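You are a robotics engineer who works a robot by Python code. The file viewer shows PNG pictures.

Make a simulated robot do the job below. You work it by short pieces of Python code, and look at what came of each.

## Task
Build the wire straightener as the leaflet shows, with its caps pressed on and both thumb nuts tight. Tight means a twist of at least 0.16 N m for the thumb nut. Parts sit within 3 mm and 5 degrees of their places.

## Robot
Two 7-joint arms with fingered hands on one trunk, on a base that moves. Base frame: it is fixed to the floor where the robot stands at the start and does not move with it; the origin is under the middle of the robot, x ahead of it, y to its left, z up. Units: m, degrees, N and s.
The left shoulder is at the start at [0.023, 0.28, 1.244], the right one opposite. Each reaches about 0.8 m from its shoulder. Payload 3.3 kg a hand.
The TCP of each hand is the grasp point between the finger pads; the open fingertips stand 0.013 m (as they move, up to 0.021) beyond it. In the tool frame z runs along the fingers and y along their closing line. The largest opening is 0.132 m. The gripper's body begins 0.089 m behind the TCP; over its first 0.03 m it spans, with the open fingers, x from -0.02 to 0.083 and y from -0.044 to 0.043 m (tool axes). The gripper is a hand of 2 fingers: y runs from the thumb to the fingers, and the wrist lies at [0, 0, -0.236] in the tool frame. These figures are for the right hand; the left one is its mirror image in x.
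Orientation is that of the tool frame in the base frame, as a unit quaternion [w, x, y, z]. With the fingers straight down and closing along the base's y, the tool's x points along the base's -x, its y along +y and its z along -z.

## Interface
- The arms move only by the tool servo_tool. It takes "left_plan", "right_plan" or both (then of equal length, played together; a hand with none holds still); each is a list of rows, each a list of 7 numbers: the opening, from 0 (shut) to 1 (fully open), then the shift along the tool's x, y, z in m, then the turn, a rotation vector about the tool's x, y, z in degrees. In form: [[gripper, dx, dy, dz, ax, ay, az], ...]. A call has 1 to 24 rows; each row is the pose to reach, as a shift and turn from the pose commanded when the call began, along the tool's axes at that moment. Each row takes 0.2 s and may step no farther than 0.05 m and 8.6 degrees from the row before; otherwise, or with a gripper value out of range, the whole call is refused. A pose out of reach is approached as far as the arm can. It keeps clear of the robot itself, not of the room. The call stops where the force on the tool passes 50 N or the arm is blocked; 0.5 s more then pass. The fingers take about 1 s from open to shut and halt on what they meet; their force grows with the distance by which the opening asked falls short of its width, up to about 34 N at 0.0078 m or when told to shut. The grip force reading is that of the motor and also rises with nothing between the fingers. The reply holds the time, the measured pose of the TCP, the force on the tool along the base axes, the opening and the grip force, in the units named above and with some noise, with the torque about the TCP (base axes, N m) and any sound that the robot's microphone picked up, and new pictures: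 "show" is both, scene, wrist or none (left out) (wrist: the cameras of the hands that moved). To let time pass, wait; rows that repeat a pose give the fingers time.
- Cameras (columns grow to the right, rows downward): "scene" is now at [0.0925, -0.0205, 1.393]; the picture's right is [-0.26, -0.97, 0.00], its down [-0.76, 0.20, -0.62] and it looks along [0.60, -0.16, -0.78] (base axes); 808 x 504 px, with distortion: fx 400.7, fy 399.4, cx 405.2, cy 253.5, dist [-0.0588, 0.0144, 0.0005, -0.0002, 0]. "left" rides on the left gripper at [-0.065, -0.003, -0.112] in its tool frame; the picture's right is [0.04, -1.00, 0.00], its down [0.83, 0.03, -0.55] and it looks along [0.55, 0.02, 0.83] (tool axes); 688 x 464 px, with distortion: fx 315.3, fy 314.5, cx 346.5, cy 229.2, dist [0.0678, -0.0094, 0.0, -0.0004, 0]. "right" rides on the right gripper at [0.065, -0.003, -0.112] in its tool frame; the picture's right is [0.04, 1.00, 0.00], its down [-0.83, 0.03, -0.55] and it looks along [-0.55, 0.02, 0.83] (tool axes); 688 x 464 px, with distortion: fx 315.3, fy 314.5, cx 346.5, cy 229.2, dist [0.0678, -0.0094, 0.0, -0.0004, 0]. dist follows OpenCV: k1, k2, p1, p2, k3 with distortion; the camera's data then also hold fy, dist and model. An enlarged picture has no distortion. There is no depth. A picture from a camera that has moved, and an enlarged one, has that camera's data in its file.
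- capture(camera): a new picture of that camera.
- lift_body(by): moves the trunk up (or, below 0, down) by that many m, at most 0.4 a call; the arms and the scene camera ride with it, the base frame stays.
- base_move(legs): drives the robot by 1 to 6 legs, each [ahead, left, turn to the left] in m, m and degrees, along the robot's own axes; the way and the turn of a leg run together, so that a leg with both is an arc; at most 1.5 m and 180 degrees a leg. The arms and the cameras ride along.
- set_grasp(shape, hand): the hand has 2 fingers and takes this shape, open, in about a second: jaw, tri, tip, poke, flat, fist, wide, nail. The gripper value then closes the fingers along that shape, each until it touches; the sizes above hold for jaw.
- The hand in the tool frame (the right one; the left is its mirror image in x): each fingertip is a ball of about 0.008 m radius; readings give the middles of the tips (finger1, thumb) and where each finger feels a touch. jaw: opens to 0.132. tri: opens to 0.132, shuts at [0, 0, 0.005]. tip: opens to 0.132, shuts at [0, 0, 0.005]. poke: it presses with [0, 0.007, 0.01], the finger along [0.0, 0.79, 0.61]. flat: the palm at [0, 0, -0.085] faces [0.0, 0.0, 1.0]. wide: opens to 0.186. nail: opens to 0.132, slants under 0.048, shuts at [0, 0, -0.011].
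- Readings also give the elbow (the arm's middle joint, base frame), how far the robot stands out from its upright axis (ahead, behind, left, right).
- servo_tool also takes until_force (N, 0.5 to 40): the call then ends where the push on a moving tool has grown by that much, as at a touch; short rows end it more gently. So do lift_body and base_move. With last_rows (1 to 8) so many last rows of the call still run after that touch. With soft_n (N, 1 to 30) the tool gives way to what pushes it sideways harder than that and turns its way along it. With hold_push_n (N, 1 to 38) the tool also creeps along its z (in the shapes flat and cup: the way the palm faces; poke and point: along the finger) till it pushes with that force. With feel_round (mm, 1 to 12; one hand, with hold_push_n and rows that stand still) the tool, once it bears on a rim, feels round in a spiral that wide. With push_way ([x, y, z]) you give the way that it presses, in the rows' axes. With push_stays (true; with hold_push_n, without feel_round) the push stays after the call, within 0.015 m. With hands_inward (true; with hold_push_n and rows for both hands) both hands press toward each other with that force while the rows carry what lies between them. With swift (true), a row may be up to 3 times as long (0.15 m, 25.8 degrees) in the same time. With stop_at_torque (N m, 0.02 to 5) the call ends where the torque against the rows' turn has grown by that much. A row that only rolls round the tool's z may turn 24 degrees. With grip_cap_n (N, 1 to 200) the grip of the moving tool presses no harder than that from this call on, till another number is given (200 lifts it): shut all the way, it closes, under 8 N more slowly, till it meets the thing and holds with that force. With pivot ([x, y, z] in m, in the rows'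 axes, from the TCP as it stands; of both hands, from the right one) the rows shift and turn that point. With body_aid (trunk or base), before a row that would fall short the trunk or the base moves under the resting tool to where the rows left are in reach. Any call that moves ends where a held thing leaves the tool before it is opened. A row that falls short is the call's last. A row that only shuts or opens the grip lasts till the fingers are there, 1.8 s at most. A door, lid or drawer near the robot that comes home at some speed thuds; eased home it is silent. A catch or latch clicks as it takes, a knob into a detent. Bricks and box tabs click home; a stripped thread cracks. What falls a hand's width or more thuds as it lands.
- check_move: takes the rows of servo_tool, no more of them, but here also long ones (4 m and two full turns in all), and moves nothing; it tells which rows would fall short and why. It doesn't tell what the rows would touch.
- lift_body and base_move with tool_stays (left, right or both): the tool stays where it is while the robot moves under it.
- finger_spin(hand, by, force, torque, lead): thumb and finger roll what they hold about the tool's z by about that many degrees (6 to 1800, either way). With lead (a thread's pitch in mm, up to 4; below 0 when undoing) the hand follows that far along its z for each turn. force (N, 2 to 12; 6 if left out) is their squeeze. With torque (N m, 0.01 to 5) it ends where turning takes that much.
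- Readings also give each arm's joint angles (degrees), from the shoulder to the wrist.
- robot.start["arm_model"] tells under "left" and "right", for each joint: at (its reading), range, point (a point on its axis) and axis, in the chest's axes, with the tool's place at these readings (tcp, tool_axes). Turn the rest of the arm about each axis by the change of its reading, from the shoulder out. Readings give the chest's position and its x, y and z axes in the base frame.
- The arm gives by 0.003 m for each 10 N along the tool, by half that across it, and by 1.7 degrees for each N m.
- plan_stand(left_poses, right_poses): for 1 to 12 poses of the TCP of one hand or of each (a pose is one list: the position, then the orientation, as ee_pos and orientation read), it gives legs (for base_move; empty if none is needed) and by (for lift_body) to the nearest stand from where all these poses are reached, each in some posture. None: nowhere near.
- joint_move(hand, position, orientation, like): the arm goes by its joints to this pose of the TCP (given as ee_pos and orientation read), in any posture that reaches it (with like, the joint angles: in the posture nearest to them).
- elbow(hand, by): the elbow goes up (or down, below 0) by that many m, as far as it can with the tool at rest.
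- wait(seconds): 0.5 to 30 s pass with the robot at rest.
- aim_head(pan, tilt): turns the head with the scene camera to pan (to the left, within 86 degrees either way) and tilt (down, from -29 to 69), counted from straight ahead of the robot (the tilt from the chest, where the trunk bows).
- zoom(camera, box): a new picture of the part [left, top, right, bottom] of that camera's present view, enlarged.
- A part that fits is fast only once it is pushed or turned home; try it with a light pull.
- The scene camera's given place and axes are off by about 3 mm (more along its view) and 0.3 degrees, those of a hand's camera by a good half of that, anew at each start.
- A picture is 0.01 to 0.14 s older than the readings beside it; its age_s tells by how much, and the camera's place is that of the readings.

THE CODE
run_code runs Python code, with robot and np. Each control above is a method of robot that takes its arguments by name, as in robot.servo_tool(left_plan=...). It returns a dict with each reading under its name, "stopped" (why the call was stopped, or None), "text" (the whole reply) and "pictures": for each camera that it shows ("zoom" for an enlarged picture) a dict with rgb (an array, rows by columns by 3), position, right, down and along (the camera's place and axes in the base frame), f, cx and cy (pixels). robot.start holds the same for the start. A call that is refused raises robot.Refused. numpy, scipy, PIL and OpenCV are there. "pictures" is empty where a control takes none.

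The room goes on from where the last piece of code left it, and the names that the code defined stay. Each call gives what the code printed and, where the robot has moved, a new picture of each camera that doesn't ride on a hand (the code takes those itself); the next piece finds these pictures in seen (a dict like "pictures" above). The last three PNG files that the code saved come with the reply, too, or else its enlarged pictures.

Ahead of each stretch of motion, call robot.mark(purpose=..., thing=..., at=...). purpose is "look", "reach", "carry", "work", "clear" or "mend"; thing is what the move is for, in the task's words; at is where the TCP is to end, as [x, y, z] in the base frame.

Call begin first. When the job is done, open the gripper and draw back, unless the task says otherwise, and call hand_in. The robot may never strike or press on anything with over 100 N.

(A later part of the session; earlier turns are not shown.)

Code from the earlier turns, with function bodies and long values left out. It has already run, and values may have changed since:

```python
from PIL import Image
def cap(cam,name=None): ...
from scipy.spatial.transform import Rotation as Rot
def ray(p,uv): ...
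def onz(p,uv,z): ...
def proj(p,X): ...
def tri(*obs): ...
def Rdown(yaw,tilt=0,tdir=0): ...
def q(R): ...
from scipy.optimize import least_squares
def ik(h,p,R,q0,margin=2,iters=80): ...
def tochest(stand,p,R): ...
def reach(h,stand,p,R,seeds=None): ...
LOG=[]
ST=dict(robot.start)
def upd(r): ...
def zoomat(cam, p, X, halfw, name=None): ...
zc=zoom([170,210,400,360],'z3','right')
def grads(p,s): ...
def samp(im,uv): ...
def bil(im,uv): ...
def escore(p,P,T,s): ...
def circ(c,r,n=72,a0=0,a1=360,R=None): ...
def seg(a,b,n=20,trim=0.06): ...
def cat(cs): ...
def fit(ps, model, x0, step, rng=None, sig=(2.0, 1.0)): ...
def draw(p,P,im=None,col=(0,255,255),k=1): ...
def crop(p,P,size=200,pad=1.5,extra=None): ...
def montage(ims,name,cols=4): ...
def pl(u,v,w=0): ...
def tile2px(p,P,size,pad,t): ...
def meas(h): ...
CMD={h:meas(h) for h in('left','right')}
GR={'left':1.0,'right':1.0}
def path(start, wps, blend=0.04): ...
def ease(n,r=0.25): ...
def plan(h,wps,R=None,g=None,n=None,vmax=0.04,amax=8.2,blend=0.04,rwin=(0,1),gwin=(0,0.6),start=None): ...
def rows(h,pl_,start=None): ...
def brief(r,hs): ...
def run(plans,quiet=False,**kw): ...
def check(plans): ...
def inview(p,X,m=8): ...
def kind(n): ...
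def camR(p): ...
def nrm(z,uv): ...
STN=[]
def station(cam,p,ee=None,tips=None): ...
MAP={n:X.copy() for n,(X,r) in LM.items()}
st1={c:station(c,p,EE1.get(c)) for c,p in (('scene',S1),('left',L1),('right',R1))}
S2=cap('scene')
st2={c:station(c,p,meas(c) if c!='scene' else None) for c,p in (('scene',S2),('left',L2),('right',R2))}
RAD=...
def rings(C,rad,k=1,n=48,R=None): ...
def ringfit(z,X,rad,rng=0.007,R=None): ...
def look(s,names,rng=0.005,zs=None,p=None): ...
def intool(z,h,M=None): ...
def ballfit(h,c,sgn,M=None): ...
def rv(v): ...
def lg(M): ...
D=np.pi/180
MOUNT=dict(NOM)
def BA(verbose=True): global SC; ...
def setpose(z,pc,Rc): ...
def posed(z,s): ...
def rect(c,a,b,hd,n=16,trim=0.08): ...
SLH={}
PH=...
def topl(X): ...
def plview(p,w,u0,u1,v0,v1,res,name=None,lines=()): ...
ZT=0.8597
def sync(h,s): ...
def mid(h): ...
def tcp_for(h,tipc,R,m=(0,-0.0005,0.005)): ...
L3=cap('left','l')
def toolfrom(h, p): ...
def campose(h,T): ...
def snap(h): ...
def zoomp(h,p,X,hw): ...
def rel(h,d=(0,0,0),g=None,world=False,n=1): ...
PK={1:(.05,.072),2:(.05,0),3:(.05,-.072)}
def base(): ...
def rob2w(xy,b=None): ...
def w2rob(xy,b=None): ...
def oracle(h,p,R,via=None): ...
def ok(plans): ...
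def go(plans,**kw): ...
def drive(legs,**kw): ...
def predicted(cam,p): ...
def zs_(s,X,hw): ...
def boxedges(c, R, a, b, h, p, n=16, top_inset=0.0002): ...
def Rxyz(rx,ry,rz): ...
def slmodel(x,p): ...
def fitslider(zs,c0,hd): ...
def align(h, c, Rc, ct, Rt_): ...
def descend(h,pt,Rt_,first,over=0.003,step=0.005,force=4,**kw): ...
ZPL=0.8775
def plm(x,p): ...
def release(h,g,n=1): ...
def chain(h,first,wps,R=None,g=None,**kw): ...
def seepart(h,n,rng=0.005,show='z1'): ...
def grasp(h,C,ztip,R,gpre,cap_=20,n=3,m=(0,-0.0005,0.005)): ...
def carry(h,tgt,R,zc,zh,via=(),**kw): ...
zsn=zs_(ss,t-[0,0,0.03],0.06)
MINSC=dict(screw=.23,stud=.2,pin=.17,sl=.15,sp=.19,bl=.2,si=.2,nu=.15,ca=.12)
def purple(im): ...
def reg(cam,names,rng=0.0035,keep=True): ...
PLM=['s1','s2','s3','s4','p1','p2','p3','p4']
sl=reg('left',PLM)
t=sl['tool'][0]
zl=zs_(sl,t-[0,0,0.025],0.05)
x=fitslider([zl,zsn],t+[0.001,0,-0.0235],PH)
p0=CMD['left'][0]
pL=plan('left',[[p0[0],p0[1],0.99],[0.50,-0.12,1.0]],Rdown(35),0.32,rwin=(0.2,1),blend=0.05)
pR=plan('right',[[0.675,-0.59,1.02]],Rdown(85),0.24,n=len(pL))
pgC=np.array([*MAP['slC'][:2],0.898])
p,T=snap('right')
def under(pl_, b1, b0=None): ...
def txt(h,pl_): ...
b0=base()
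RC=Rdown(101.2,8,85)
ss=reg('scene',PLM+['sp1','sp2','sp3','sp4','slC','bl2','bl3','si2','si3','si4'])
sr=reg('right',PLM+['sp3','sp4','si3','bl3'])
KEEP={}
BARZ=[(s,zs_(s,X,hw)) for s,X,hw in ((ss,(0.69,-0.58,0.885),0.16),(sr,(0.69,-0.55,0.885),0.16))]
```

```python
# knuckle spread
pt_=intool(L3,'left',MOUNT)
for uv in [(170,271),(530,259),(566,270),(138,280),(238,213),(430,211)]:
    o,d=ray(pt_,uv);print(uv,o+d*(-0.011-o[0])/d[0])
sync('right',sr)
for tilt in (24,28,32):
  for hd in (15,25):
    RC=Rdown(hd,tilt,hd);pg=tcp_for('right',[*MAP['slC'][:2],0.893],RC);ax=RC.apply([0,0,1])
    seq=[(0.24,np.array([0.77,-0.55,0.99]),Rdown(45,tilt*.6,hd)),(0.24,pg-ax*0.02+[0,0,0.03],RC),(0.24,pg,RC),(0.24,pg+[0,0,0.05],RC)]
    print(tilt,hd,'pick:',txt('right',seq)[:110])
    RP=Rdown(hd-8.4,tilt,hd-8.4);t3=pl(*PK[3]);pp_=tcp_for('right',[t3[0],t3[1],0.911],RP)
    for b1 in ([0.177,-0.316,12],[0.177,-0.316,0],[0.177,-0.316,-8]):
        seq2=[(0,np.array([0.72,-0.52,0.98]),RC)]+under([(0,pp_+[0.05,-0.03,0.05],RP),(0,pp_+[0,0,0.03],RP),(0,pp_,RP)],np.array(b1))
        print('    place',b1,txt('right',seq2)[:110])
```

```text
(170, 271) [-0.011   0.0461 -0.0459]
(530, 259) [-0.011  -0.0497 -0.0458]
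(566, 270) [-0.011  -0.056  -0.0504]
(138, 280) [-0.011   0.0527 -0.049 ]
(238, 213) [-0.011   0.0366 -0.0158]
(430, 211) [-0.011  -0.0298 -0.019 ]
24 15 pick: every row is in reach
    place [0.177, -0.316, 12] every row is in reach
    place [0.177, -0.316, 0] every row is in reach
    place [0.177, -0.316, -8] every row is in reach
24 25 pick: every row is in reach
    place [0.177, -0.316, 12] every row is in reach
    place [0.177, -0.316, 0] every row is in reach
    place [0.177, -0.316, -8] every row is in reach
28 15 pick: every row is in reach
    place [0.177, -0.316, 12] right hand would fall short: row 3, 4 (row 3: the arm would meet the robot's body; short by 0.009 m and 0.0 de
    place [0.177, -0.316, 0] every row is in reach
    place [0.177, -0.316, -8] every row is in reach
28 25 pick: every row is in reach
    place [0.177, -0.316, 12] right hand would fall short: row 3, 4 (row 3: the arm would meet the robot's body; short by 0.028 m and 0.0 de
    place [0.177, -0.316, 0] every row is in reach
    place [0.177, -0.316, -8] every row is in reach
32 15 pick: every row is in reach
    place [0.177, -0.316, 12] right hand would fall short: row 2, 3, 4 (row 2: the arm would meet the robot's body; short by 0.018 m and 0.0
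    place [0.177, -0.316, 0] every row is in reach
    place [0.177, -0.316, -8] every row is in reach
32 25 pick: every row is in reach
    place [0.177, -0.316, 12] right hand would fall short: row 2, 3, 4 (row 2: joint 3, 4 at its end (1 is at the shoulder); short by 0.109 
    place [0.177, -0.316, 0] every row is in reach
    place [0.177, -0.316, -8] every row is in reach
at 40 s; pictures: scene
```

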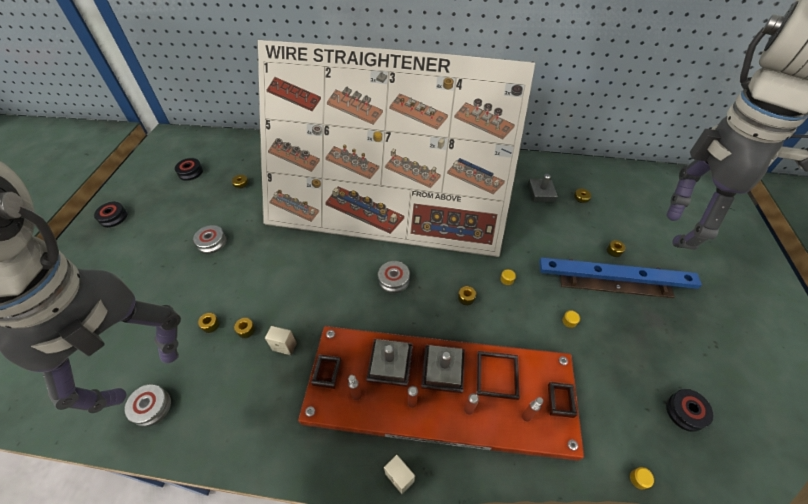

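```python
RC=Rdown(20,24,20);pg=tcp_for('right',[*MAP['slC'][:2],0.893],RC);ax=RC.apply([0,0,1])
pl_=plan('right',[[0.80,-0.53,0.985],pg-ax*0.03+[0,0,0.003]],RC,0.22,rwin=(0,0.85),blend=0.08)
r=go({'right':pl_})
C=seepart('right','slC')
p,T=snap('right');Image.fromarray(p['rgb']).save('r.png')
```

```text
t=43.4 stopped=None
 right p=[ 0.874  -0.4661  0.9287] yaw=20.1 z=[0.381 0.137] F=[0.4, 0.1, 0.3] T=[-0.02, 0.01, 0.02] open=0.0296 grip=0.1 q=[100.7, 42.2, -119.4, 68.7, -51.0, 1.4, 34.7]
 | right joints allow a turn about the tool's z of: [160.0, -220.0]
slC seen [ 0.8866 -0.4636  0.9054] map [ 0.8869 -0.4633  0.9054] scale 1.005 score 0.22 in tool [-0.0023 -0.0015  0.0258]
at 43 s; pictures: scene, z1.png, r.png
```

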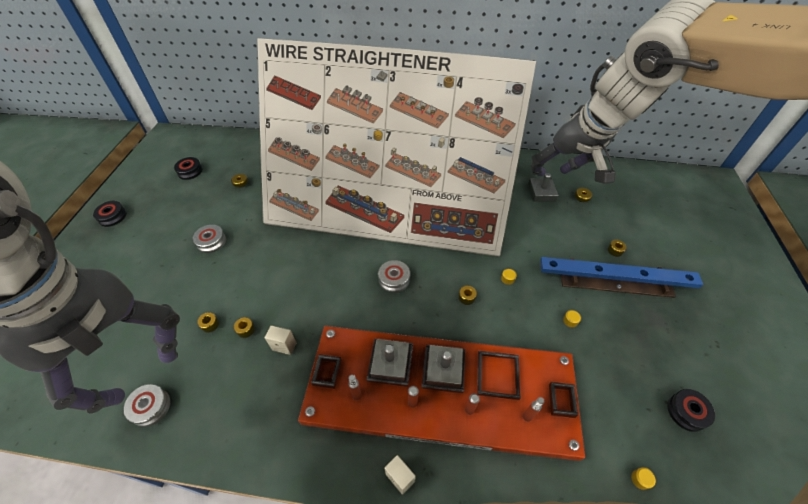

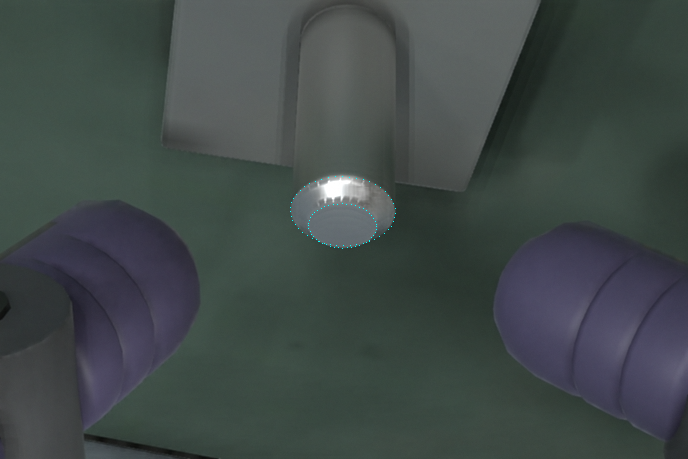

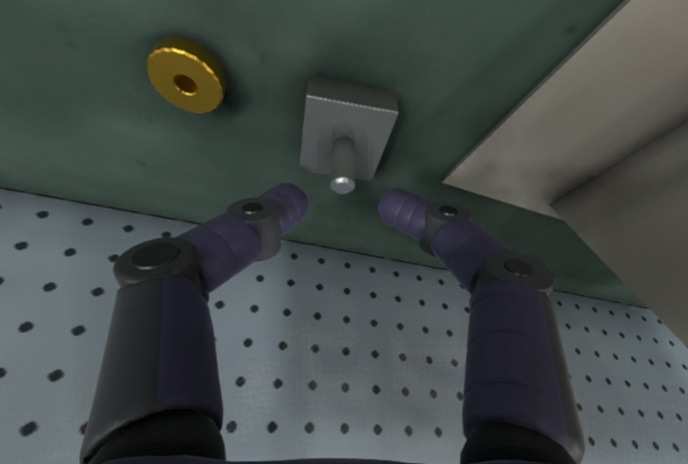

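```python
NUT2Z=zoomp('right',p,MAP['nut2'],0.035)
MID={'left':(0,-0.0005,0.005),'right':(0,-0.001,0.005)}
def down_to(h,C,ztip,R,gpre,n=3):
    pg=tcp_for(h,[C[0],C[1],ztip],R,MID[h]);p0=CMD[h][0]
    return go({h:plan(h,[pg],R,gpre,n=n,rwin=(0,0.7),gwin=(0,1))})
def close_on(h,C,ztip,cap_=20,gmid=None):
    R=CMD[h][1];pg=tcp_for(h,[C[0],C[1],ztip],R,MID[h]);print('  shift',((pg-CMD[h][0])*1000).round(1))
    return go({h:[(GR[h]*0.9 if gmid is None else gmid,pg,R),(0.0,pg,R)]},grip_cap_n=cap_)
r=down_to('right',C,0.893,RC,0.18)
C=seepart('right','slC',0.003)
r=close_on('right',C,0.893)
```

```text
t=44.5 stopped=None
 right p=[ 0.8842 -0.4623  0.898 ] yaw=20.0 z=[0.387 0.138] F=[0.5, -0.1, -0.2] T=[0.03, -0.03, -0.02] open=0.0231 grip=0.1 q=[95.5, 39.4, -119.5, 62.4, -46.8, 2.2, 33.0]
 | right joints allow a turn about the tool's z of: [360.0, -220.0]
slC seen [ 0.8872 -0.4632  0.9054] map [ 0.8869 -0.4633  0.9054] scale 1.008 score 0.21 in tool [-0.0056 -0.0019 -0.006 ]
  shift [ 0.9 -0.6 -0.1]
t=45.8 stopped=None
 right p=[ 0.8846 -0.4648  0.8975] yaw=20.0 z=[0.386 0.14 ] F=[0.3, 0.4, 0.4] T=[-0.02, 0.02, 0.0] open=0.0072 grip=19.8 q=[95.5, 39.3, -119.5, 62.2, -46.7, 2.3, 32.9]
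 | right_touch: [[0.0001, 0.0053, 0.0048], [0.0004, -0.0053, 0.004]]
 | right joints allow a turn about the tool's z of: [360.0, -220.0]
at 46 s; pictures: scene, z1.png
```

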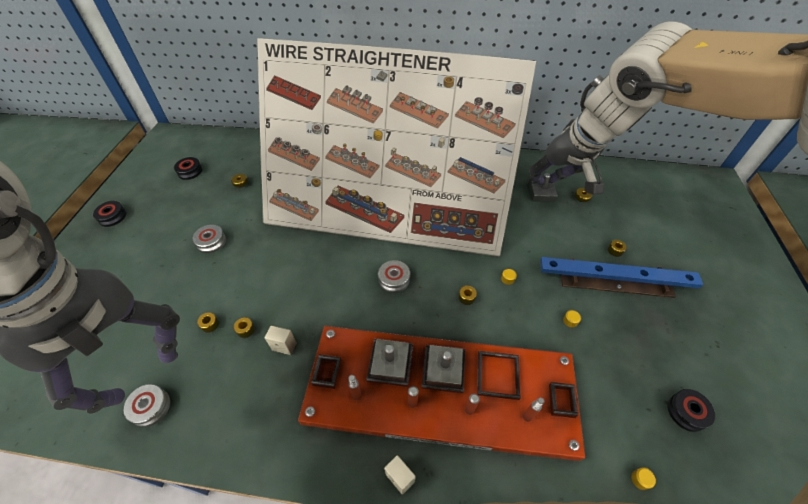

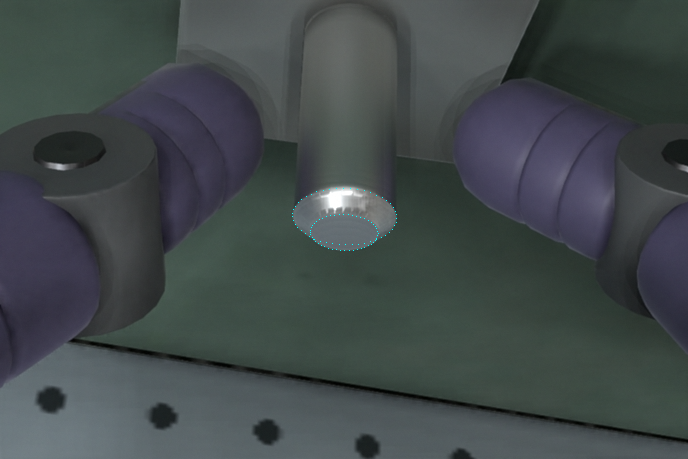

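```python
tgt=pl(*PK[3]);RP=Rdown(20-(SLH['slC']-PH),24,20-(SLH['slC']-PH))
robot.mark(purpose='carry',thing='third slider block',at=[float(tgt[0]),float(tgt[1]),0.916])
p0=CMD['right'][0];P=np.array([0.68,-0.44,0.968])
pl_=plan('right',[p0+[-0.01,-0.005,0.06],P+[0.08,-0.025,0],P],RP,blend=0.04,rwin=(0.2,1),vmax=0.045)
b0=base();b1=np.array([0.183,-0.332,11.0])
hovC=tcp_for('right',[tgt[0],tgt[1],0.911+0.018],RP,MID['right'])
seq=pl_+[under(pl_[-1:],b0+(b1-b0)*f)[0] for f in (0.5,1)]+under([(0,hovC+[0,0,0.03],RP),(0,hovC-[0,0,0.02],RP)],b1)
t_=txt('right',seq);print(t_);assert t_.startswith('every')
def leg_to(b1):
    b0=base();dth=b1[2]-b0[2];d=w2rob(b1[:2]);a=dth*D/2
    k=a/np.sin(a) if abs(a)>1e-6 else 1;c,s=np.cos(-a),np.sin(-a)
    return [float(k*(c*d[0]-s*d[1])),float(k*(s*d[0]+c*d[1])),float(dth)]
r=go({'right':pl_})
drive([leg_to(b1)],tool_stays='right')
CMD['right']=snap('right')[1]
pl_=plan('right',[[hovC[0],hovC[1],0.968],hovC],RP,blend=0.035,vmax=0.045)
r=go({'right':pl_})
sr=reg('right',PLM+['sp3','si3','sp4']);ss=reg('scene',PLM+['sp1','sp2','si3'])
Image.fromarray(sr['pp']['rgb']).save('r.png')
c0=sr['tool'][0]+sr['tool'][1]@np.array(MID['right'])-[0,0,0.0183]
zl=zs_(sr,c0,0.05);zsn=zs_(ss,c0,0.06)
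x=fitslider([zl,zsn],c0,PH);print(x,topl(x[:3]))
```

```text
every row is in reach
t=47.9 stopped=None
 right p=[ 0.6797 -0.4407  0.9698] yaw=11.6 z=[0.397 0.085] F=[-0.3, -0.9, -1.3] T=[0.01, -0.01, 0.0] open=0.0071 grip=20.0 q=[113.7, 46.4, -117.4, 128.2, -73.0, -18.2, 92.3]
 | right_touch: [[0.0003, 0.0062, 0.005], [0.0, -0.005, 0.0041]]
 | right joints allow a turn about the tool's z of: [80.0, -260.0]
base [ 0.1814 -0.3383 10.9   ] None []
t=52.0 stopped=None
 right p=[ 0.4921 -0.3852  0.9345] yaw=11.6 z=[0.397 0.082] F=[0.3, 0.2, -1.4] T=[0.04, -0.01, 0.01] open=0.0069 grip=20.1 q=[114.4, -10.4, -117.6, 137.0, -70.8, -20.5, 143.7]
 | right_touch: [[0.0001, 0.0067, 0.0054], [0.0002, -0.0053, 0.0041]]
 | right joints allow a turn about the tool's z of: [30.0, -310.0]
right reg d [ 0.3 -0.8 -0.9] [ 0.07 -0.1  -0.07] ['s3', 'p3', 'p4', 'sp3', 'sp4'] max res 0.05 tool [ 0.4926 -0.386   0.9333]
scene reg d [ 0.1 -0.3  0.1] [0.01 0.01 0.  ] ['s1', 's2', 's4', 'p1', 'p2', 'p3', 'sp1', 'sp2', 'si3'] max res 0.08 tool 
[ 0.494  -0.3856  0.911  -0.2939 -0.9474 -1.2623] [ 0.0493 -0.0701  0.0335]
at 52 s; pictures: scene, r.png, z1.png
```

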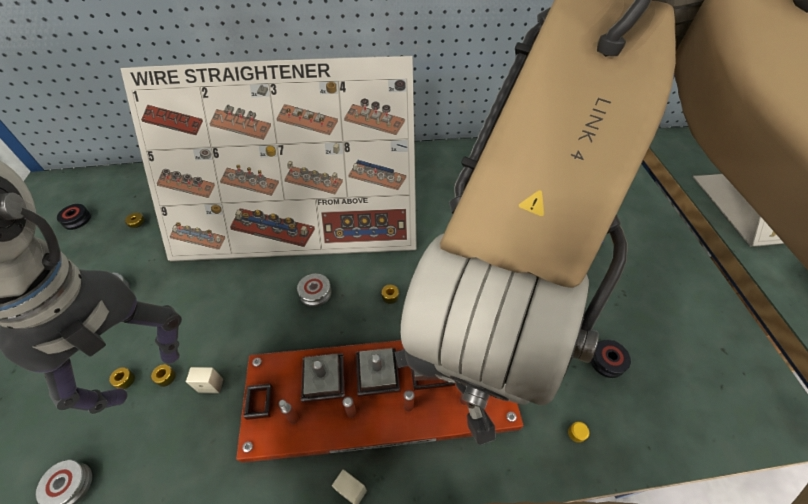

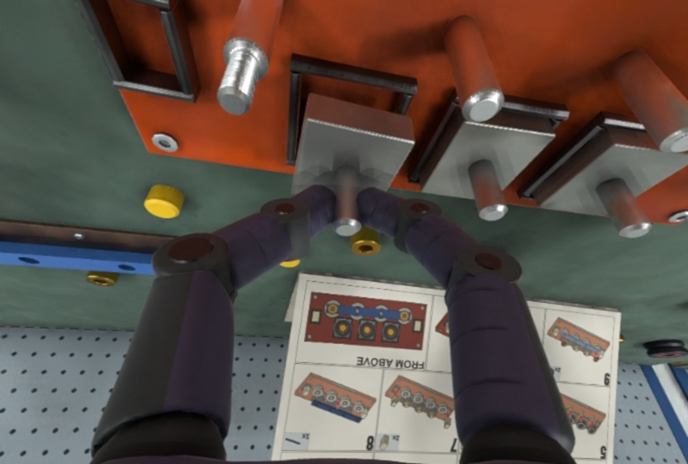

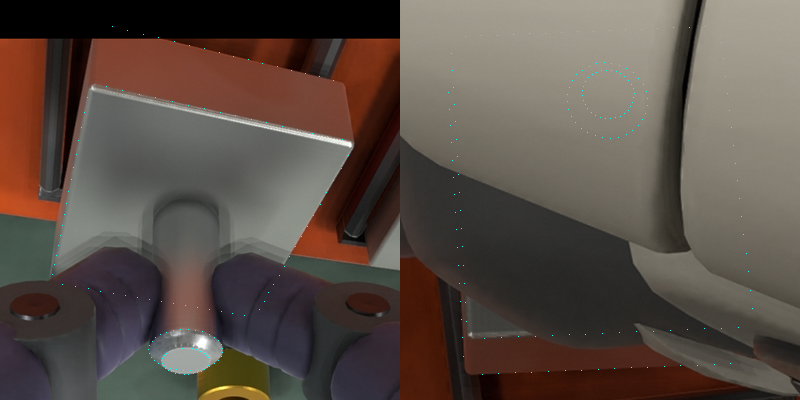

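```python
def kind(n):
    if n in('s1','s2','s3','s4'): return 'screw'
    if n in('p1','p4'): return 'stud'
    if n in('p2','p3','k1','k2','k3'): return 'pin'
    return n[:2]
zl=zs_(sr,c0,0.07)
sl=reg('left',PLM+['sp1','sp2','si2','k1','k2']);Image.fromarray(sl['pp']['rgb']).save('l.png')
x=fitslider([zl,zsn],x[:3],-1);print(x,topl(x[:3]))
x=fitslider([zl],x[:3],-1);print(x,topl(x[:3]))
im=draw(zl,slmodel(x,zl)[0]);im=draw(zl,rect(pl(.05,-.072,.006),.06,.054,PH)[0],im,(255,255,0));Image.fromarray(im).save('z2.png')
```

```text
left reg d [-0.5 -0.8  0.2] [-0.06 -0.05  0.02] ['s1', 's2', 's3', 'p1', 'p4', 'si2', 'k2'] max res 0.21 tool [ 0.4541 -0.0761  0.9991]
[ 0.4939 -0.3856  0.9111 -0.1334 -1.0575 -1.0156] [ 0.0493 -0.0701  0.0336]
[ 0.4939 -0.3856  0.9112 -0.2572 -1.0374 -1.1215] [ 0.0492 -0.0701  0.0337]
at 52 s; pictures: l.png, z1.png, z2.png
```

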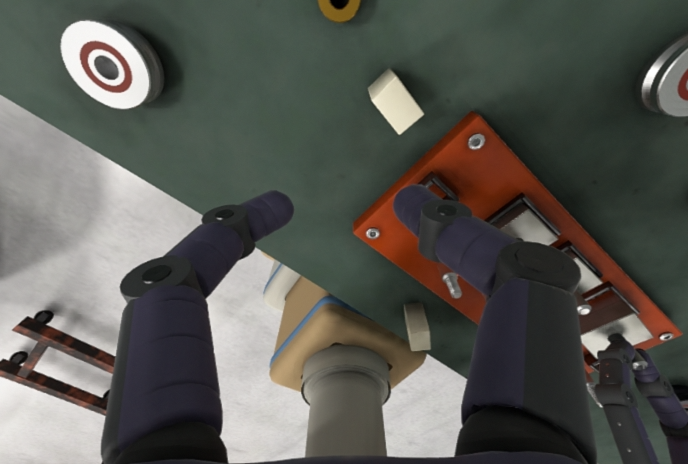

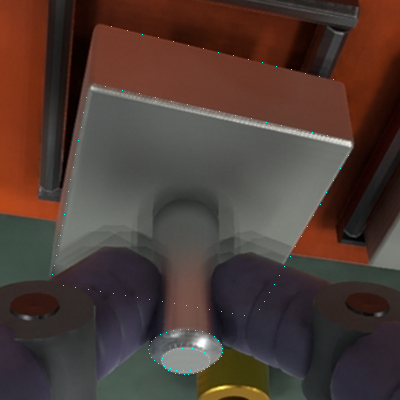

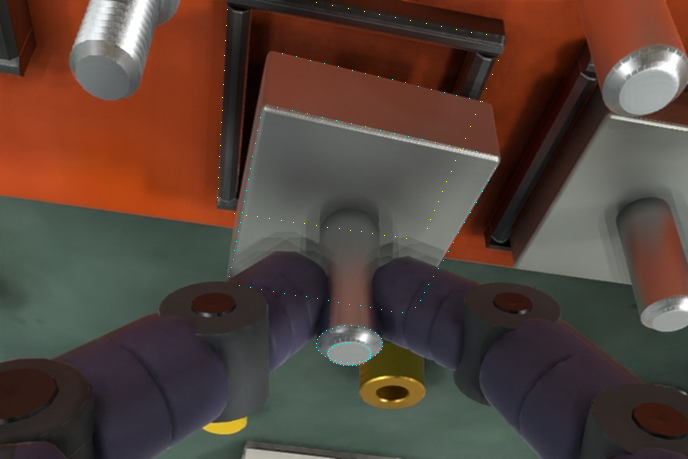

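```python
sync('right',sr)
pt,Rt_=align('right',x[:3]+[0.0004,0,-0.0003],Rxyz(*x[3:6]),[tgt[0],tgt[1],ZPL+.015],Rxyz(0,0,PH))
r=descend('right',pt,Rt_,0.006,over=0.002,step=0.004,force=8)
sr=reg('right',PLM+['sp3','k1','k2','sp4'])
c0=sr['tool'][0]+sr['tool'][1]@np.array(MID['right'])-[0,0,0.018]
zl=zs_(sr,c0,0.07)
x=fitslider([zl],c0,PH);print(x,topl(x[:3]))
```

```text
t=53.4 stopped=None
 right p=[ 0.4933 -0.388   0.9144] yaw=15.3 z=[0.381 0.106] F=[-0.1, -0.5, 3.3] T=[0.01, -0.01, -0.04] open=0.0072 grip=20.1 q=[110.3, -8.4, -120.8, 136.0, -69.5, -25.6, 137.0]
 | right_touch: [[-0.0009, 0.0053, 0.0049], [-0.0003, -0.0047, 0.0046]]
 | right joints allow a turn about the tool's z of: [30.0, -300.0]
  z left to go: -0.6 mm
right reg d [ 0.4 -0.7  0.5] [ 0.11  0.03 -0.01] ['s2', 's3', 'p3', 'p4', 'sp3', 'sp4'] max res 0.24 tool [ 0.4933 -0.388   0.9147]
[ 0.4928 -0.3879  0.8927 -0.6517  3.7425  1.8092] [ 0.048  -0.0723  0.0152]
at 53 s; pictures: scene, z1.png
```

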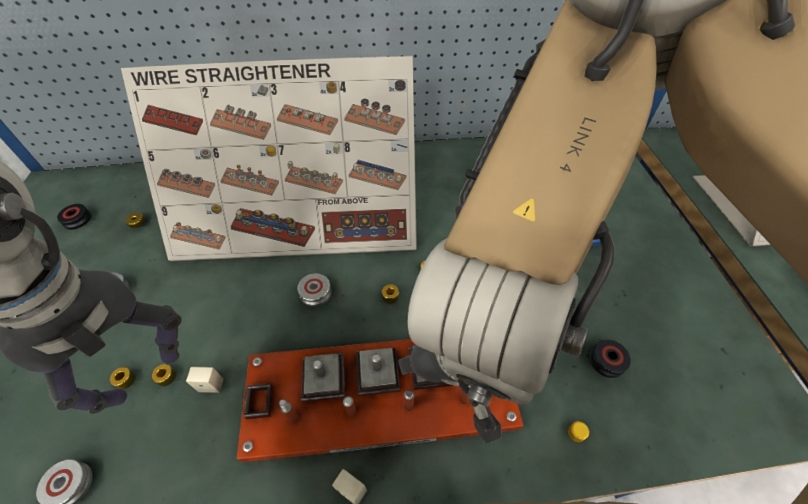

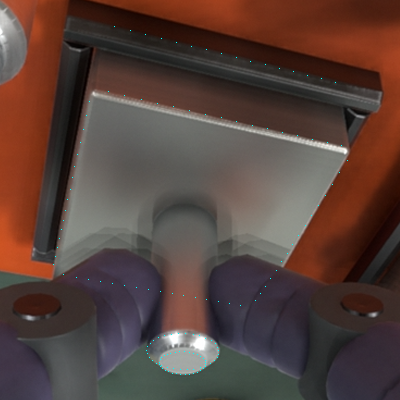

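```python
robot.mark(purpose='clear',thing='third slider block',at=[0.49,-0.39,0.97])
r=run({'right':release('right',0.2)},quiet=True)
ZSP=ZT+0.0095
Rg=Rdown(-6);pg=tcp_for('right',[*MAP['sp4'][:2],ZSP],Rg,MID['right'])
robot.mark(purpose='reach',thing='spacer',at=[float(v) for v in pg])
p0=CMD['right'][0]
pl_=plan('right',[p0+[0,0,0.06],pg+[0,0,0.085],pg+[0,0,0.025]],Rg,0.29,rwin=(0.15,0.9),blend=0.05,vmax=0.048)
r=go({'right':pl_})
ss=reg('scene',PLM+['sp1','sp2','si3','sp3'])
ims=[]
for i in (1,2,3):
    X=pl(*PK[i],0.0458);z=zs_(ss,X,0.03);C,kk,sc=ringfit(z,X,RAD['pin'],0.004);MAP['k%d'%i]=C;print(i,(topl(C)*1000).round(1),kk)
z=zs_(ss,pl(.04,0,.01),0.14);Image.fromarray(z['rgb']).save('z2.png')
C=seepart('right','sp4')
```

```text
t=59.5 stopped=None
 right p=[ 0.7611 -0.5843  0.9   ] yaw=-5.7 z=[ 0.004 -0.002] F=[0.6, -0.8, 0.2] T=[0.0, 0.04, -0.04] open=0.0378 grip=0.0 q=[95.7, 19.0, -128.2, 42.8, -66.2, 29.1, 45.5]
 | right joints allow a turn about the tool's z of: [150.0, -230.0]
scene reg d [-0.1 -0.3  0.2] [-0.   -0.01  0.01] ['s1', 's2', 's3', 's4', 'p1', 'p2', 'p3', 'p4', 'sp1', 'sp2', 'si3', 'sp3'] max res 0.09 tool 
1 [50.  72.4 45.8] 1.0095293298311676
2 [50.5 -0.4 45.8] 1.0027283883899993
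3 [ 50.  -71.9  45.8] 1.0020683765608749
sp4 seen [ 0.7598 -0.5845  0.8747] map [ 0.7597 -0.5844  0.8747] scale 1.002 score 0.32 in tool [ 0.0012 -0.0006  0.0248]
at 60 s; pictures: scene, z2.png, z1.png
```

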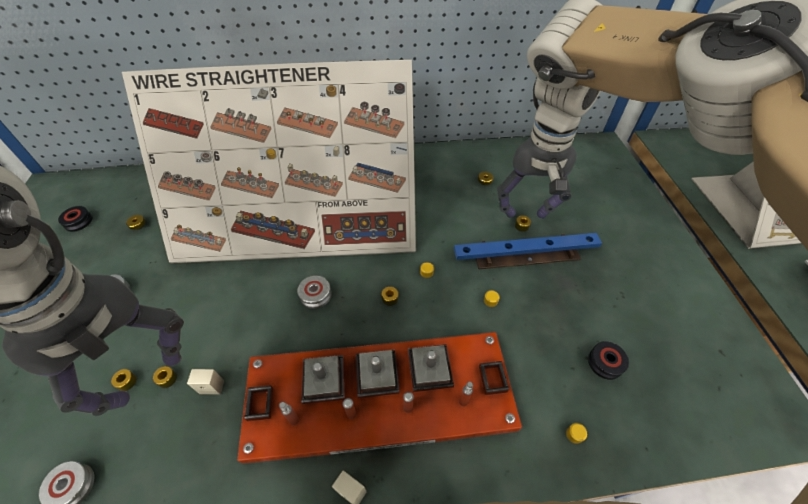

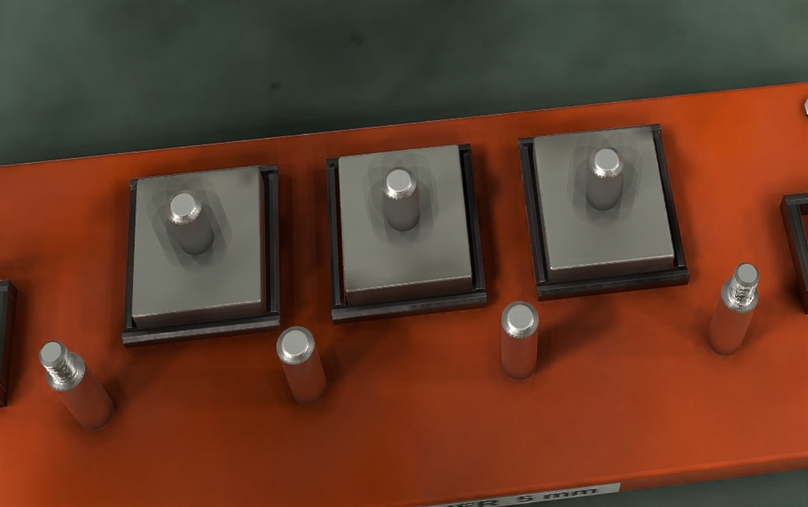

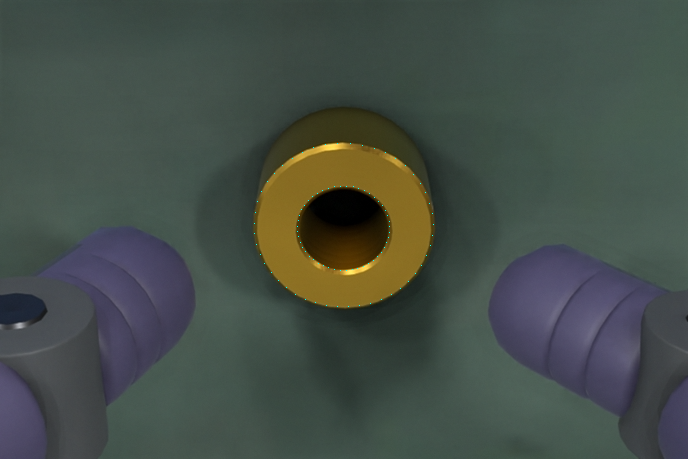

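```python
def grasp(h,C,ztip,R,gpre,cap_=20,n=3):
    pg=tcp_for(h,[C[0],C[1],ztip],R,MID[h]);p0=CMD[h][0]
    pl_=plan(h,[pg+[0,0,(p0[2]-pg[2])*0.5],pg],R,gpre,n=n,rwin=(0,0.7),gwin=(0,1),blend=0.01)
    pl_+=[(0.0,pg,R)]
    return go({h:pl_},grip_cap_n=cap_)
def inhand(h,n,ztop,rad,show='z1'):
    # part still standing where it was gripped: its top centre in the tool frame
    p,T=snap(h);c=T[0]+T[1].apply(MID[h]);c[2]=ztop;z=zoomp(h,p,c,rad[-1][0]*1.5+0.02)
    C,kk,sc=ringfit(z,c,rad,0.004);CMD[h]=T;o=T[1].inv().apply(C-T[0])
    print(n,'in tool',(o*1000).round(2),'scale %.3f score %.2f'%(kk,sc),'tips',ST[h+'_fingertips'])
    if show: Image.fromarray(draw(z,rings(C,rad,kk)[0])).save(show+'.png')
    return o
r=grasp('right',C,ZSP,Rg,0.26,15)
o=inhand('right','sp4',0.8747,RAD['sp'],'z2')
assert 0.019<ST['right_opening']<0.027 and abs(o[0])<0.003
tgt=MAP['p4'];Rp=Rdown(PH-12)
robot.mark(purpose='carry',thing='spacer',at=[float(tgt[0]),float(tgt[1]),0.892])
hov=np.array([tgt[0],tgt[1],tgt[2]+0.007+0.015])-Rp.apply(o)
r=carry('right',hov,Rp,0.98,hov[2])
sr=reg('right',PLM+['k1','k2','k3','sp3']);ss=reg('scene',PLM+['sp1','sp2','si3','k1','k2'])
Image.fromarray(sr['pp']['rgb']).save('r.png')
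def held(h,s,o,rad,extra=(),depth=0.015,Rout=None):
    # 5-dof fit of a held ring part: centre of its top face and its tilt
    pt_,Rt=s['tool'];c0=pt_+Rt@o;hw=(Rout or rad[-1][0])*1.5+0.02
    zz=[zs_(s,c0,hw)]+[zs_(e,c0,hw) for e in extra]
    C,kk,sc=ringfit(zz[0],c0,rad,0.002)
    def m(x,p):
        R=Rxyz(x[3],x[4],0);return rings(x[:3],rad,1,64,R)
    x,sc2=fit(zz,m,np.r_[C,0,0],[2e-4,2e-4,3e-4,1,1],sig=(2.,1.))
    print('held: expected',c0,'flat fit',C,'scale %.3f'%kk,'free fit',x,'score %.2f'%sc2)
    montage([crop(p,m(x,p)[0],380,1.7) for p in zz],'z1',len(zz))
    return C,x
C,x=held('right',sr,o,RAD['sp'],[ss]);print('pin',tgt)
```

```text
t=61.7 stopped=None
 right p=[ 0.7596 -0.5846  0.8738] yaw=-5.8 z=[-0.006  0.   ] F=[-0.1, 0.3, 0.3] T=[0.04, 0.0, 0.01] open=0.0212 grip=14.5 q=[91.8, 17.0, -129.8, 38.1, -63.8, 30.9, 44.9]
 | right_touch: [[-0.0008, 0.0129, 0.0054], [-0.0003, -0.0119, 0.003]]
 | right joints allow a turn about the tool's z of: [140.0, -230.0]
sp4 in tool [ 0.29  0.26 -0.99] scale 1.006 score 0.29 tips [[0.0001, 0.0181, 0.0046], [0.0, -0.0176, 0.0036]]
t=65.3 stopped=None
 right p=[ 0.4477 -0.4238  0.9616] yaw=-9.2 z=[-0.002 -0.006] F=[0.2, 0.4, -1.4] T=[0.06, 0.01, -0.04] open=0.0216 grip=15.1 q=[110.9, 12.1, -105.9, 135.5, -68.4, 5.9, 141.9]
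 | right_touch: [[-0.0001, 0.0122, 0.0057], [0.0003, -0.0107, 0.0042]]
 | right joints allow a turn about the tool's z of: [30.0, -310.0]
right reg d [ 0.4 -0.6 -1.1] [-0.01 -0.02  0.03] ['s3', 's4', 'p2', 'p3', 'k2'] max res 0.05 tool [ 0.4475 -0.4247  0.9604]
scene reg d [ 0.1 -0.5  0. ] [0.03 0.01 0.01] ['s1', 's2', 'p1', 'p2', 'p3', 'sp1', 'sp2', 'si3', 'k1', 'k2'] max res 0.09 tool 
held: expected [ 0.4472 -0.4243  0.9614] flat fit [ 0.4474 -0.4241  0.9614] scale 1.005 free fit [ 0.4468 -0.4239  0.9623 -0.7118  0.3743] score 0.21
pin [ 0.4465 -0.4259  0.9399]
at 65 s; pictures: scene, z2.png, r.png, z1.png
```

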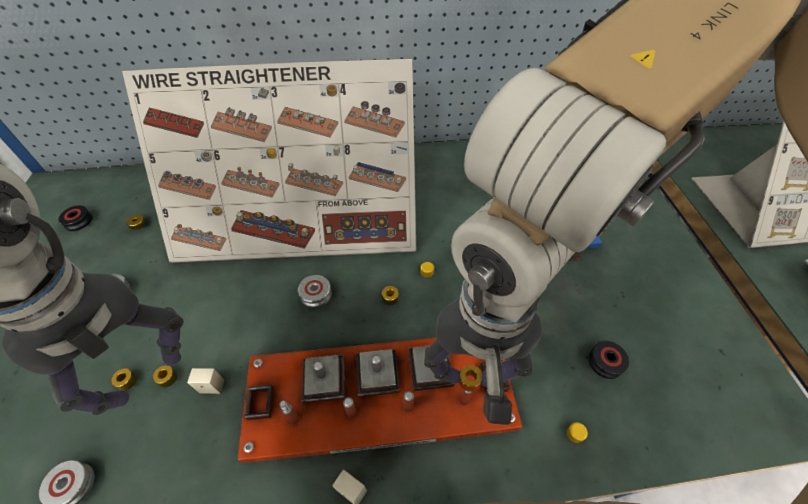

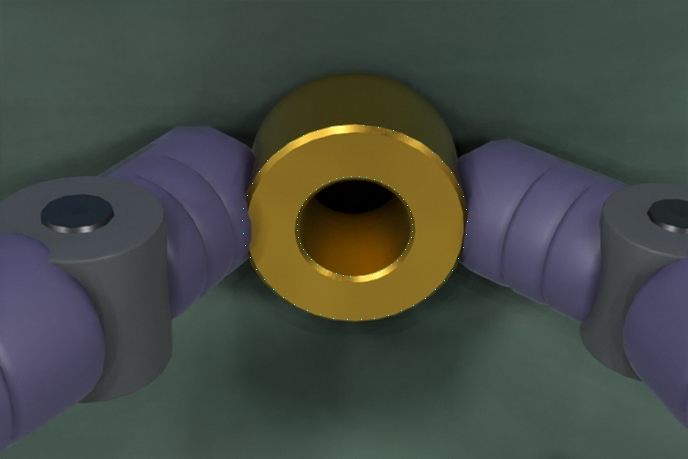

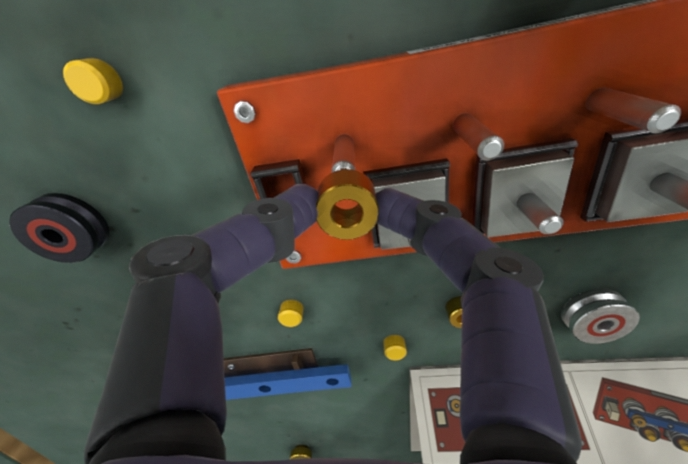

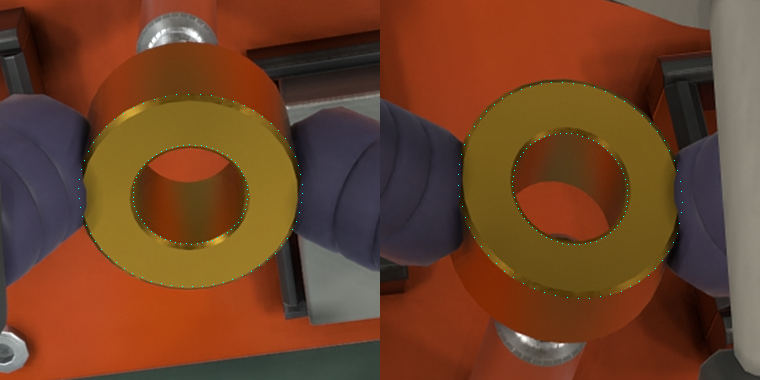

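```python
def seat(h,s,C,tgt,ztop,first=0.005,force=8,step=0.005,over=0.002,R=None):
    sync(h,s);p0,R0=CMD[h];R=R0 if R is None else R
    pt=np.array([tgt[0],tgt[1],ztop])+(R*R0.inv()).apply(p0-C)
    return descend(h,pt,R,first,over=over,step=step,force=force)
r=seat('right',sr,C,tgt,ZPL+0.015,R=Rp)
sr=reg('right',PLM+['k1','k2','k3','sp3'])
Image.fromarray(sr['pp']['rgb']).save('r.png')
print('spacer top',topl(sr['tool'][0]+sr['tool'][1]@o))
```

```text
t=68.9 stopped=None
 right p=[ 0.4461 -0.4259  0.8917] yaw=-9.2 z=[0.    0.002] F=[1.8, 0.0, 5.5] T=[-0.07, 0.0, 0.03] open=0.0219 grip=14.8 q=[99.1, 10.2, -113.8, 130.5, -67.5, -8.1, 137.3]
 | right_touch: [[-0.0006, 0.013, 0.0041], [-0.0001, -0.0124, 0.0064]]
 | right joints allow a turn about the tool's z of: [30.0, -310.0]
  z left to go: 0.2 mm
right reg d [ 0.3 -0.5 -0.5] [ 0.04 -0.06 -0.05] ['s3', 's4', 'p3', 'p4', 'k2'] max res 0.06 tool [ 0.4466 -0.4262  0.8911]
spacer top [-0.0002 -0.108   0.0146]
at 69 s; pictures: scene, r.png
```

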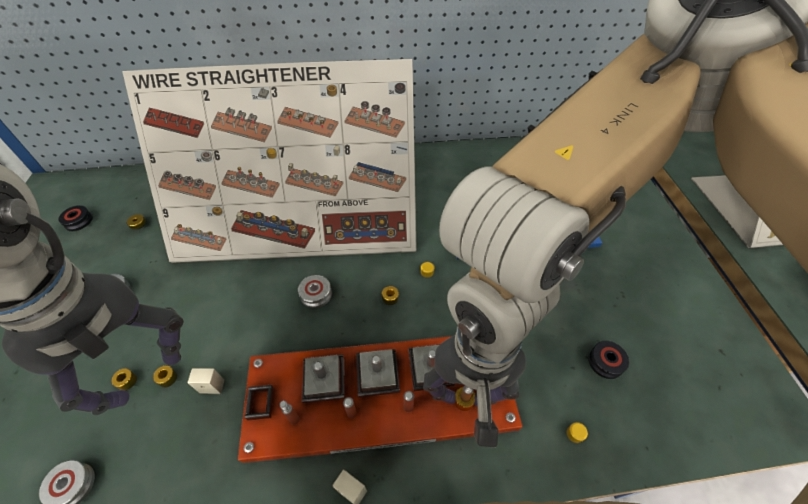

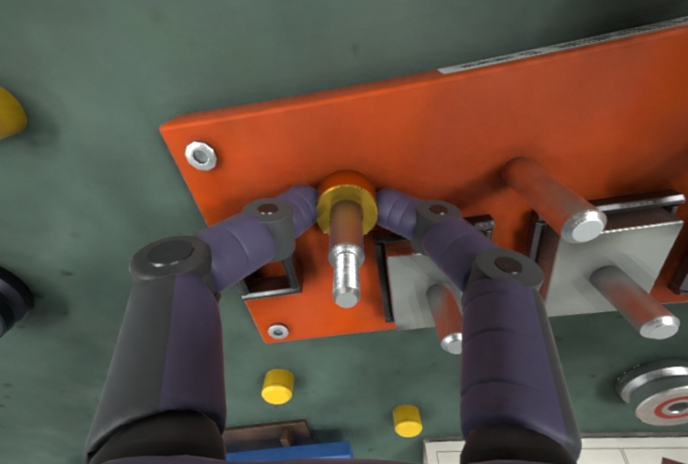

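```python
def letgo(h,g,up=0.002):
    p0,R0=CMD[h];return run({h:[(g,p0+[0,0,up],R0)]},quiet=True)
def both(fl,fr):
    n=max(len(fl(None)),len(fr(None)));return {'left':fl(n),'right':fr(n)}
robot.mark(purpose='clear',thing='spacer',at=[0.447,-0.426,0.965])
letgo('right',0.25)
RgR=Rdown(0);RgL=Rdown(46)
pgR=tcp_for('right',[*MAP['sp3'][:2],ZSP],RgR,MID['right']);pgL=tcp_for('left',[*MAP['sp2'][:2],ZSP],RgL,MID['left'])
robot.mark(purpose='reach',thing='spacers',at=[float(v) for v in pgR])
CMD['left']=snap('left')[1];p0=CMD['right'][0]
r=go(both(lambda n:plan('left',[pgL+[0,0,0.07],pgL+[0,0,0.025]],RgL,0.29,n=n,blend=0.04),
          lambda n:plan('right',[p0+[0,0,0.085],pgR+[0,0,0.09],pgR+[0,0,0.025]],RgR,0.29,n=n,rwin=(0.3,0.9),gwin=(0.3,0.8),blend=0.04,vmax=0.045)))
CR=seepart('right','sp3',show='z1');CL=seepart('left','sp2',show='z2')
```

```text
t=72.3 stopped=None
 left p=[ 0.5072 -0.0215  0.8998] yaw=45.8 z=[0.002 0.001] F=[0.3, -0.1, -0.2] T=[0.01, 0.01, -0.01] open=0.0377 grip=0.0 q=[105.0, 29.5, -122.4, 106.0, -62.5, 4.8, -71.0]
 right p=[ 0.6204 -0.3358  0.9001] yaw=-0.1 z=[-0.004  0.002] F=[0.0, 0.4, 1.1] T=[0.01, 0.0, -0.03] open=0.0399 grip=0.0 q=[101.3, -3.3, -122.0, 73.2, -61.1, 19.0, 89.7]
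 | left joints allow a turn about the tool's z of: [100.0, -250.0]
 | right joints allow a turn about the tool's z of: [90.0, -280.0]
sp3 seen [ 0.6197 -0.3372  0.8747] map [ 0.6201 -0.3379  0.8747] scale 1.004 score 0.31 in tool [-0.0001 -0.0014  0.0251]
sp2 seen [ 0.5065 -0.0209  0.8747] map [ 0.5064 -0.0213  0.8747] scale 0.998 score 0.25 in tool [0.0001 0.0008 0.0258]
at 72 s; pictures: scene, z1.png, z2.png
```

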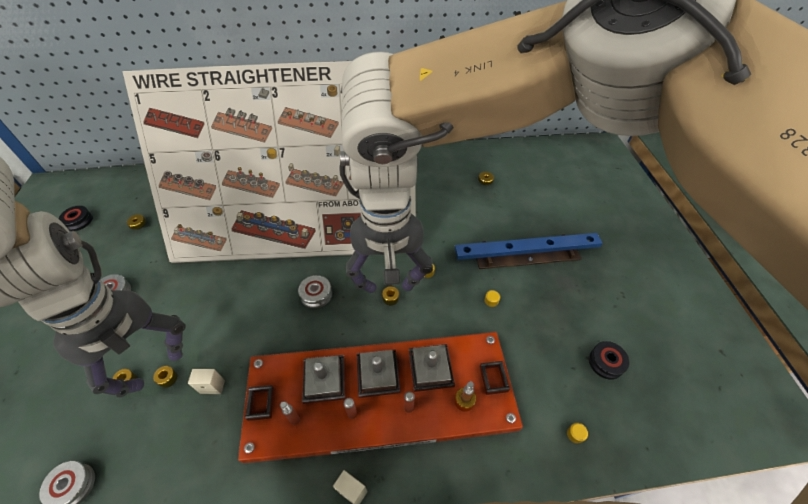

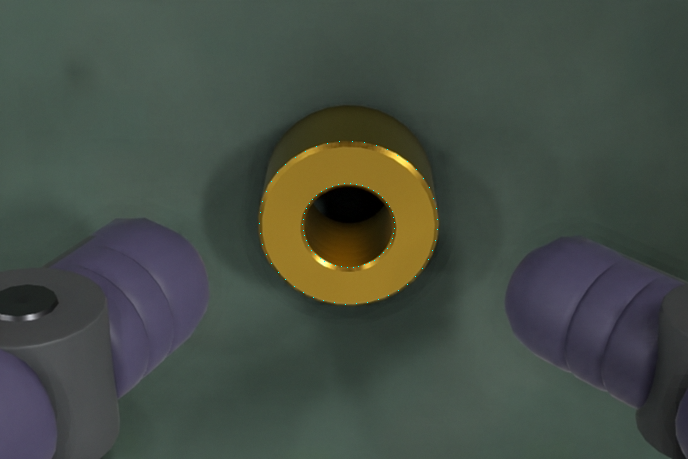

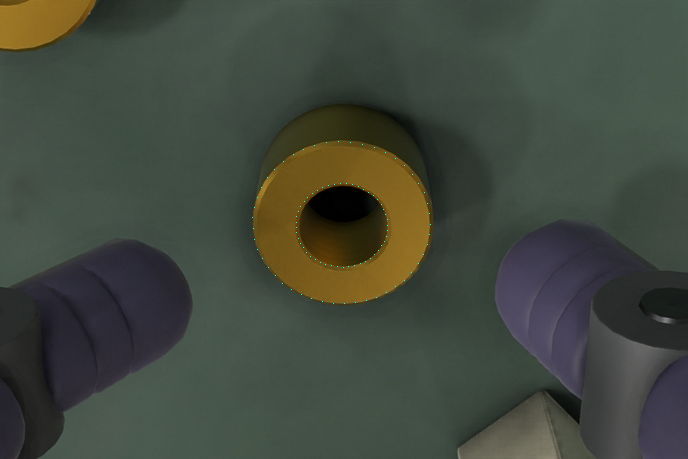

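```python
def graspplan(h,C,ztip,R,gpre,n=3):
    pg=tcp_for(h,[C[0],C[1],ztip],R,MID[h]);p0=CMD[h][0]
    return plan(h,[pg+[0,0,(p0[2]-pg[2])*0.5],pg],R,gpre,n=n,rwin=(0,0.7),gwin=(0,1),blend=0.01)+[(0.0,pg,R)]
r=go({'left':graspplan('left',CL,ZSP,RgL,0.26),'right':graspplan('right',CR,ZSP,RgR,0.26)},grip_cap_n=15)
oR=inhand('right','sp3',0.8747,RAD['sp'],None);oL=inhand('left','sp2',0.8747,RAD['sp'],None)
assert 0.019<ST['right_opening']<0.027 and abs(oR[0])<0.003 and 0.019<ST['left_opening']<0.027
tgt=MAP['p3'];Rp=Rdown(PH)
robot.mark(purpose='carry',thing='spacer',at=[float(tgt[0]),float(tgt[1]),0.892])
hov=np.array([tgt[0],tgt[1],tgt[2]+0.008+0.015])-Rp.apply(oR)
r=carry('right',hov,Rp,0.965,hov[2])
sr=reg('right',PLM+['k1','k2','k3']);ss=reg('scene',PLM+['si3','k1','k2'])
C,x=held('right',sr,oR,RAD['sp'],[ss]);print('pin',tgt)
```

```text
t=75.2 stopped=None
 left p=[ 0.5057 -0.0209  0.8741] yaw=46.3 z=[ 0.001 -0.002] F=[0.3, -0.6, 1.5] T=[0.01, -0.03, -0.01] open=0.0218 grip=14.5 q=[101.1, 29.0, -123.5, 103.9, -60.3, 1.9, -71.9]
 right p=[ 0.6204 -0.338   0.8737] yaw=-0.1 z=[ 0.004 -0.   ] F=[1.0, 0.1, -0.4] T=[0.01, 0.01, 0.01] open=0.0214 grip=14.7 q=[97.9, -3.9, -123.3, 71.5, -59.6, 16.5, 89.1]
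 | left_touch: [[-0.0004, 0.0128, 0.0035], [0.0001, -0.0125, 0.0052]]
 | right_touch: [[-0.0005, 0.0122, 0.0044], [0.0001, -0.013, 0.0037]]
 | left joints allow a turn about the tool's z of: [100.0, -250.0]
 | right joints allow a turn about the tool's z of: [100.0, -270.0]
sp3 in tool [-0.09 -0.62 -0.9 ] scale 1.006 score 0.29 tips [[0.0002, 0.0167, 0.0046], [0.0007, -0.0175, 0.0038]]
sp2 in tool [-0.35  0.85 -0.73] scale 1.001 score 0.25 tips [[-0.0002, 0.0182, 0.0038], [-0.0001, -0.0181, 0.0043]]
t=77.2 stopped=None
 right p=[ 0.4417 -0.3543  0.9465] yaw=2.5 z=[-0.     0.002] F=[-0.7, 0.2, -0.9] T=[0.05, -0.02, 0.01] open=0.0214 grip=14.4 q=[107.5, -0.6, -105.3, 121.4, -68.1, 6.2, 129.4]
 | left_touch: [[0.0001, 0.0131, 0.0041], [-0.0006, -0.0127, 0.0049]]
 | right_touch: [[-0.0005, 0.0114, 0.0053], [0.0001, -0.0138, 0.0041]]
 | right joints allow a turn about the tool's z of: [40.0, -300.0]
right reg d [ 0.3 -0.1  0.1] [-0.06  0.06  0.01] ['s2', 's4', 'p2', 'p4', 'k2', 'k3'] max res 0.05 tool [ 0.4425 -0.3546  0.9457]
scene reg d [ 0.  -0.2  0.2] [-0.02  0.01  0.01] ['s1', 's2', 's3', 's4', 'p1', 'p2', 'p4', 'si3', 'k1'] max res 0.06 tool 
held: expected [ 0.4426 -0.3552  0.9466] flat fit [ 0.4426 -0.355   0.9466] scale 1.005 free fit [ 0.4426 -0.3549  0.9465  0.9947 -0.7165] score 0.21
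pin [ 0.4431 -0.354   0.923 ]
at 77 s; pictures: scene, z1.png
```

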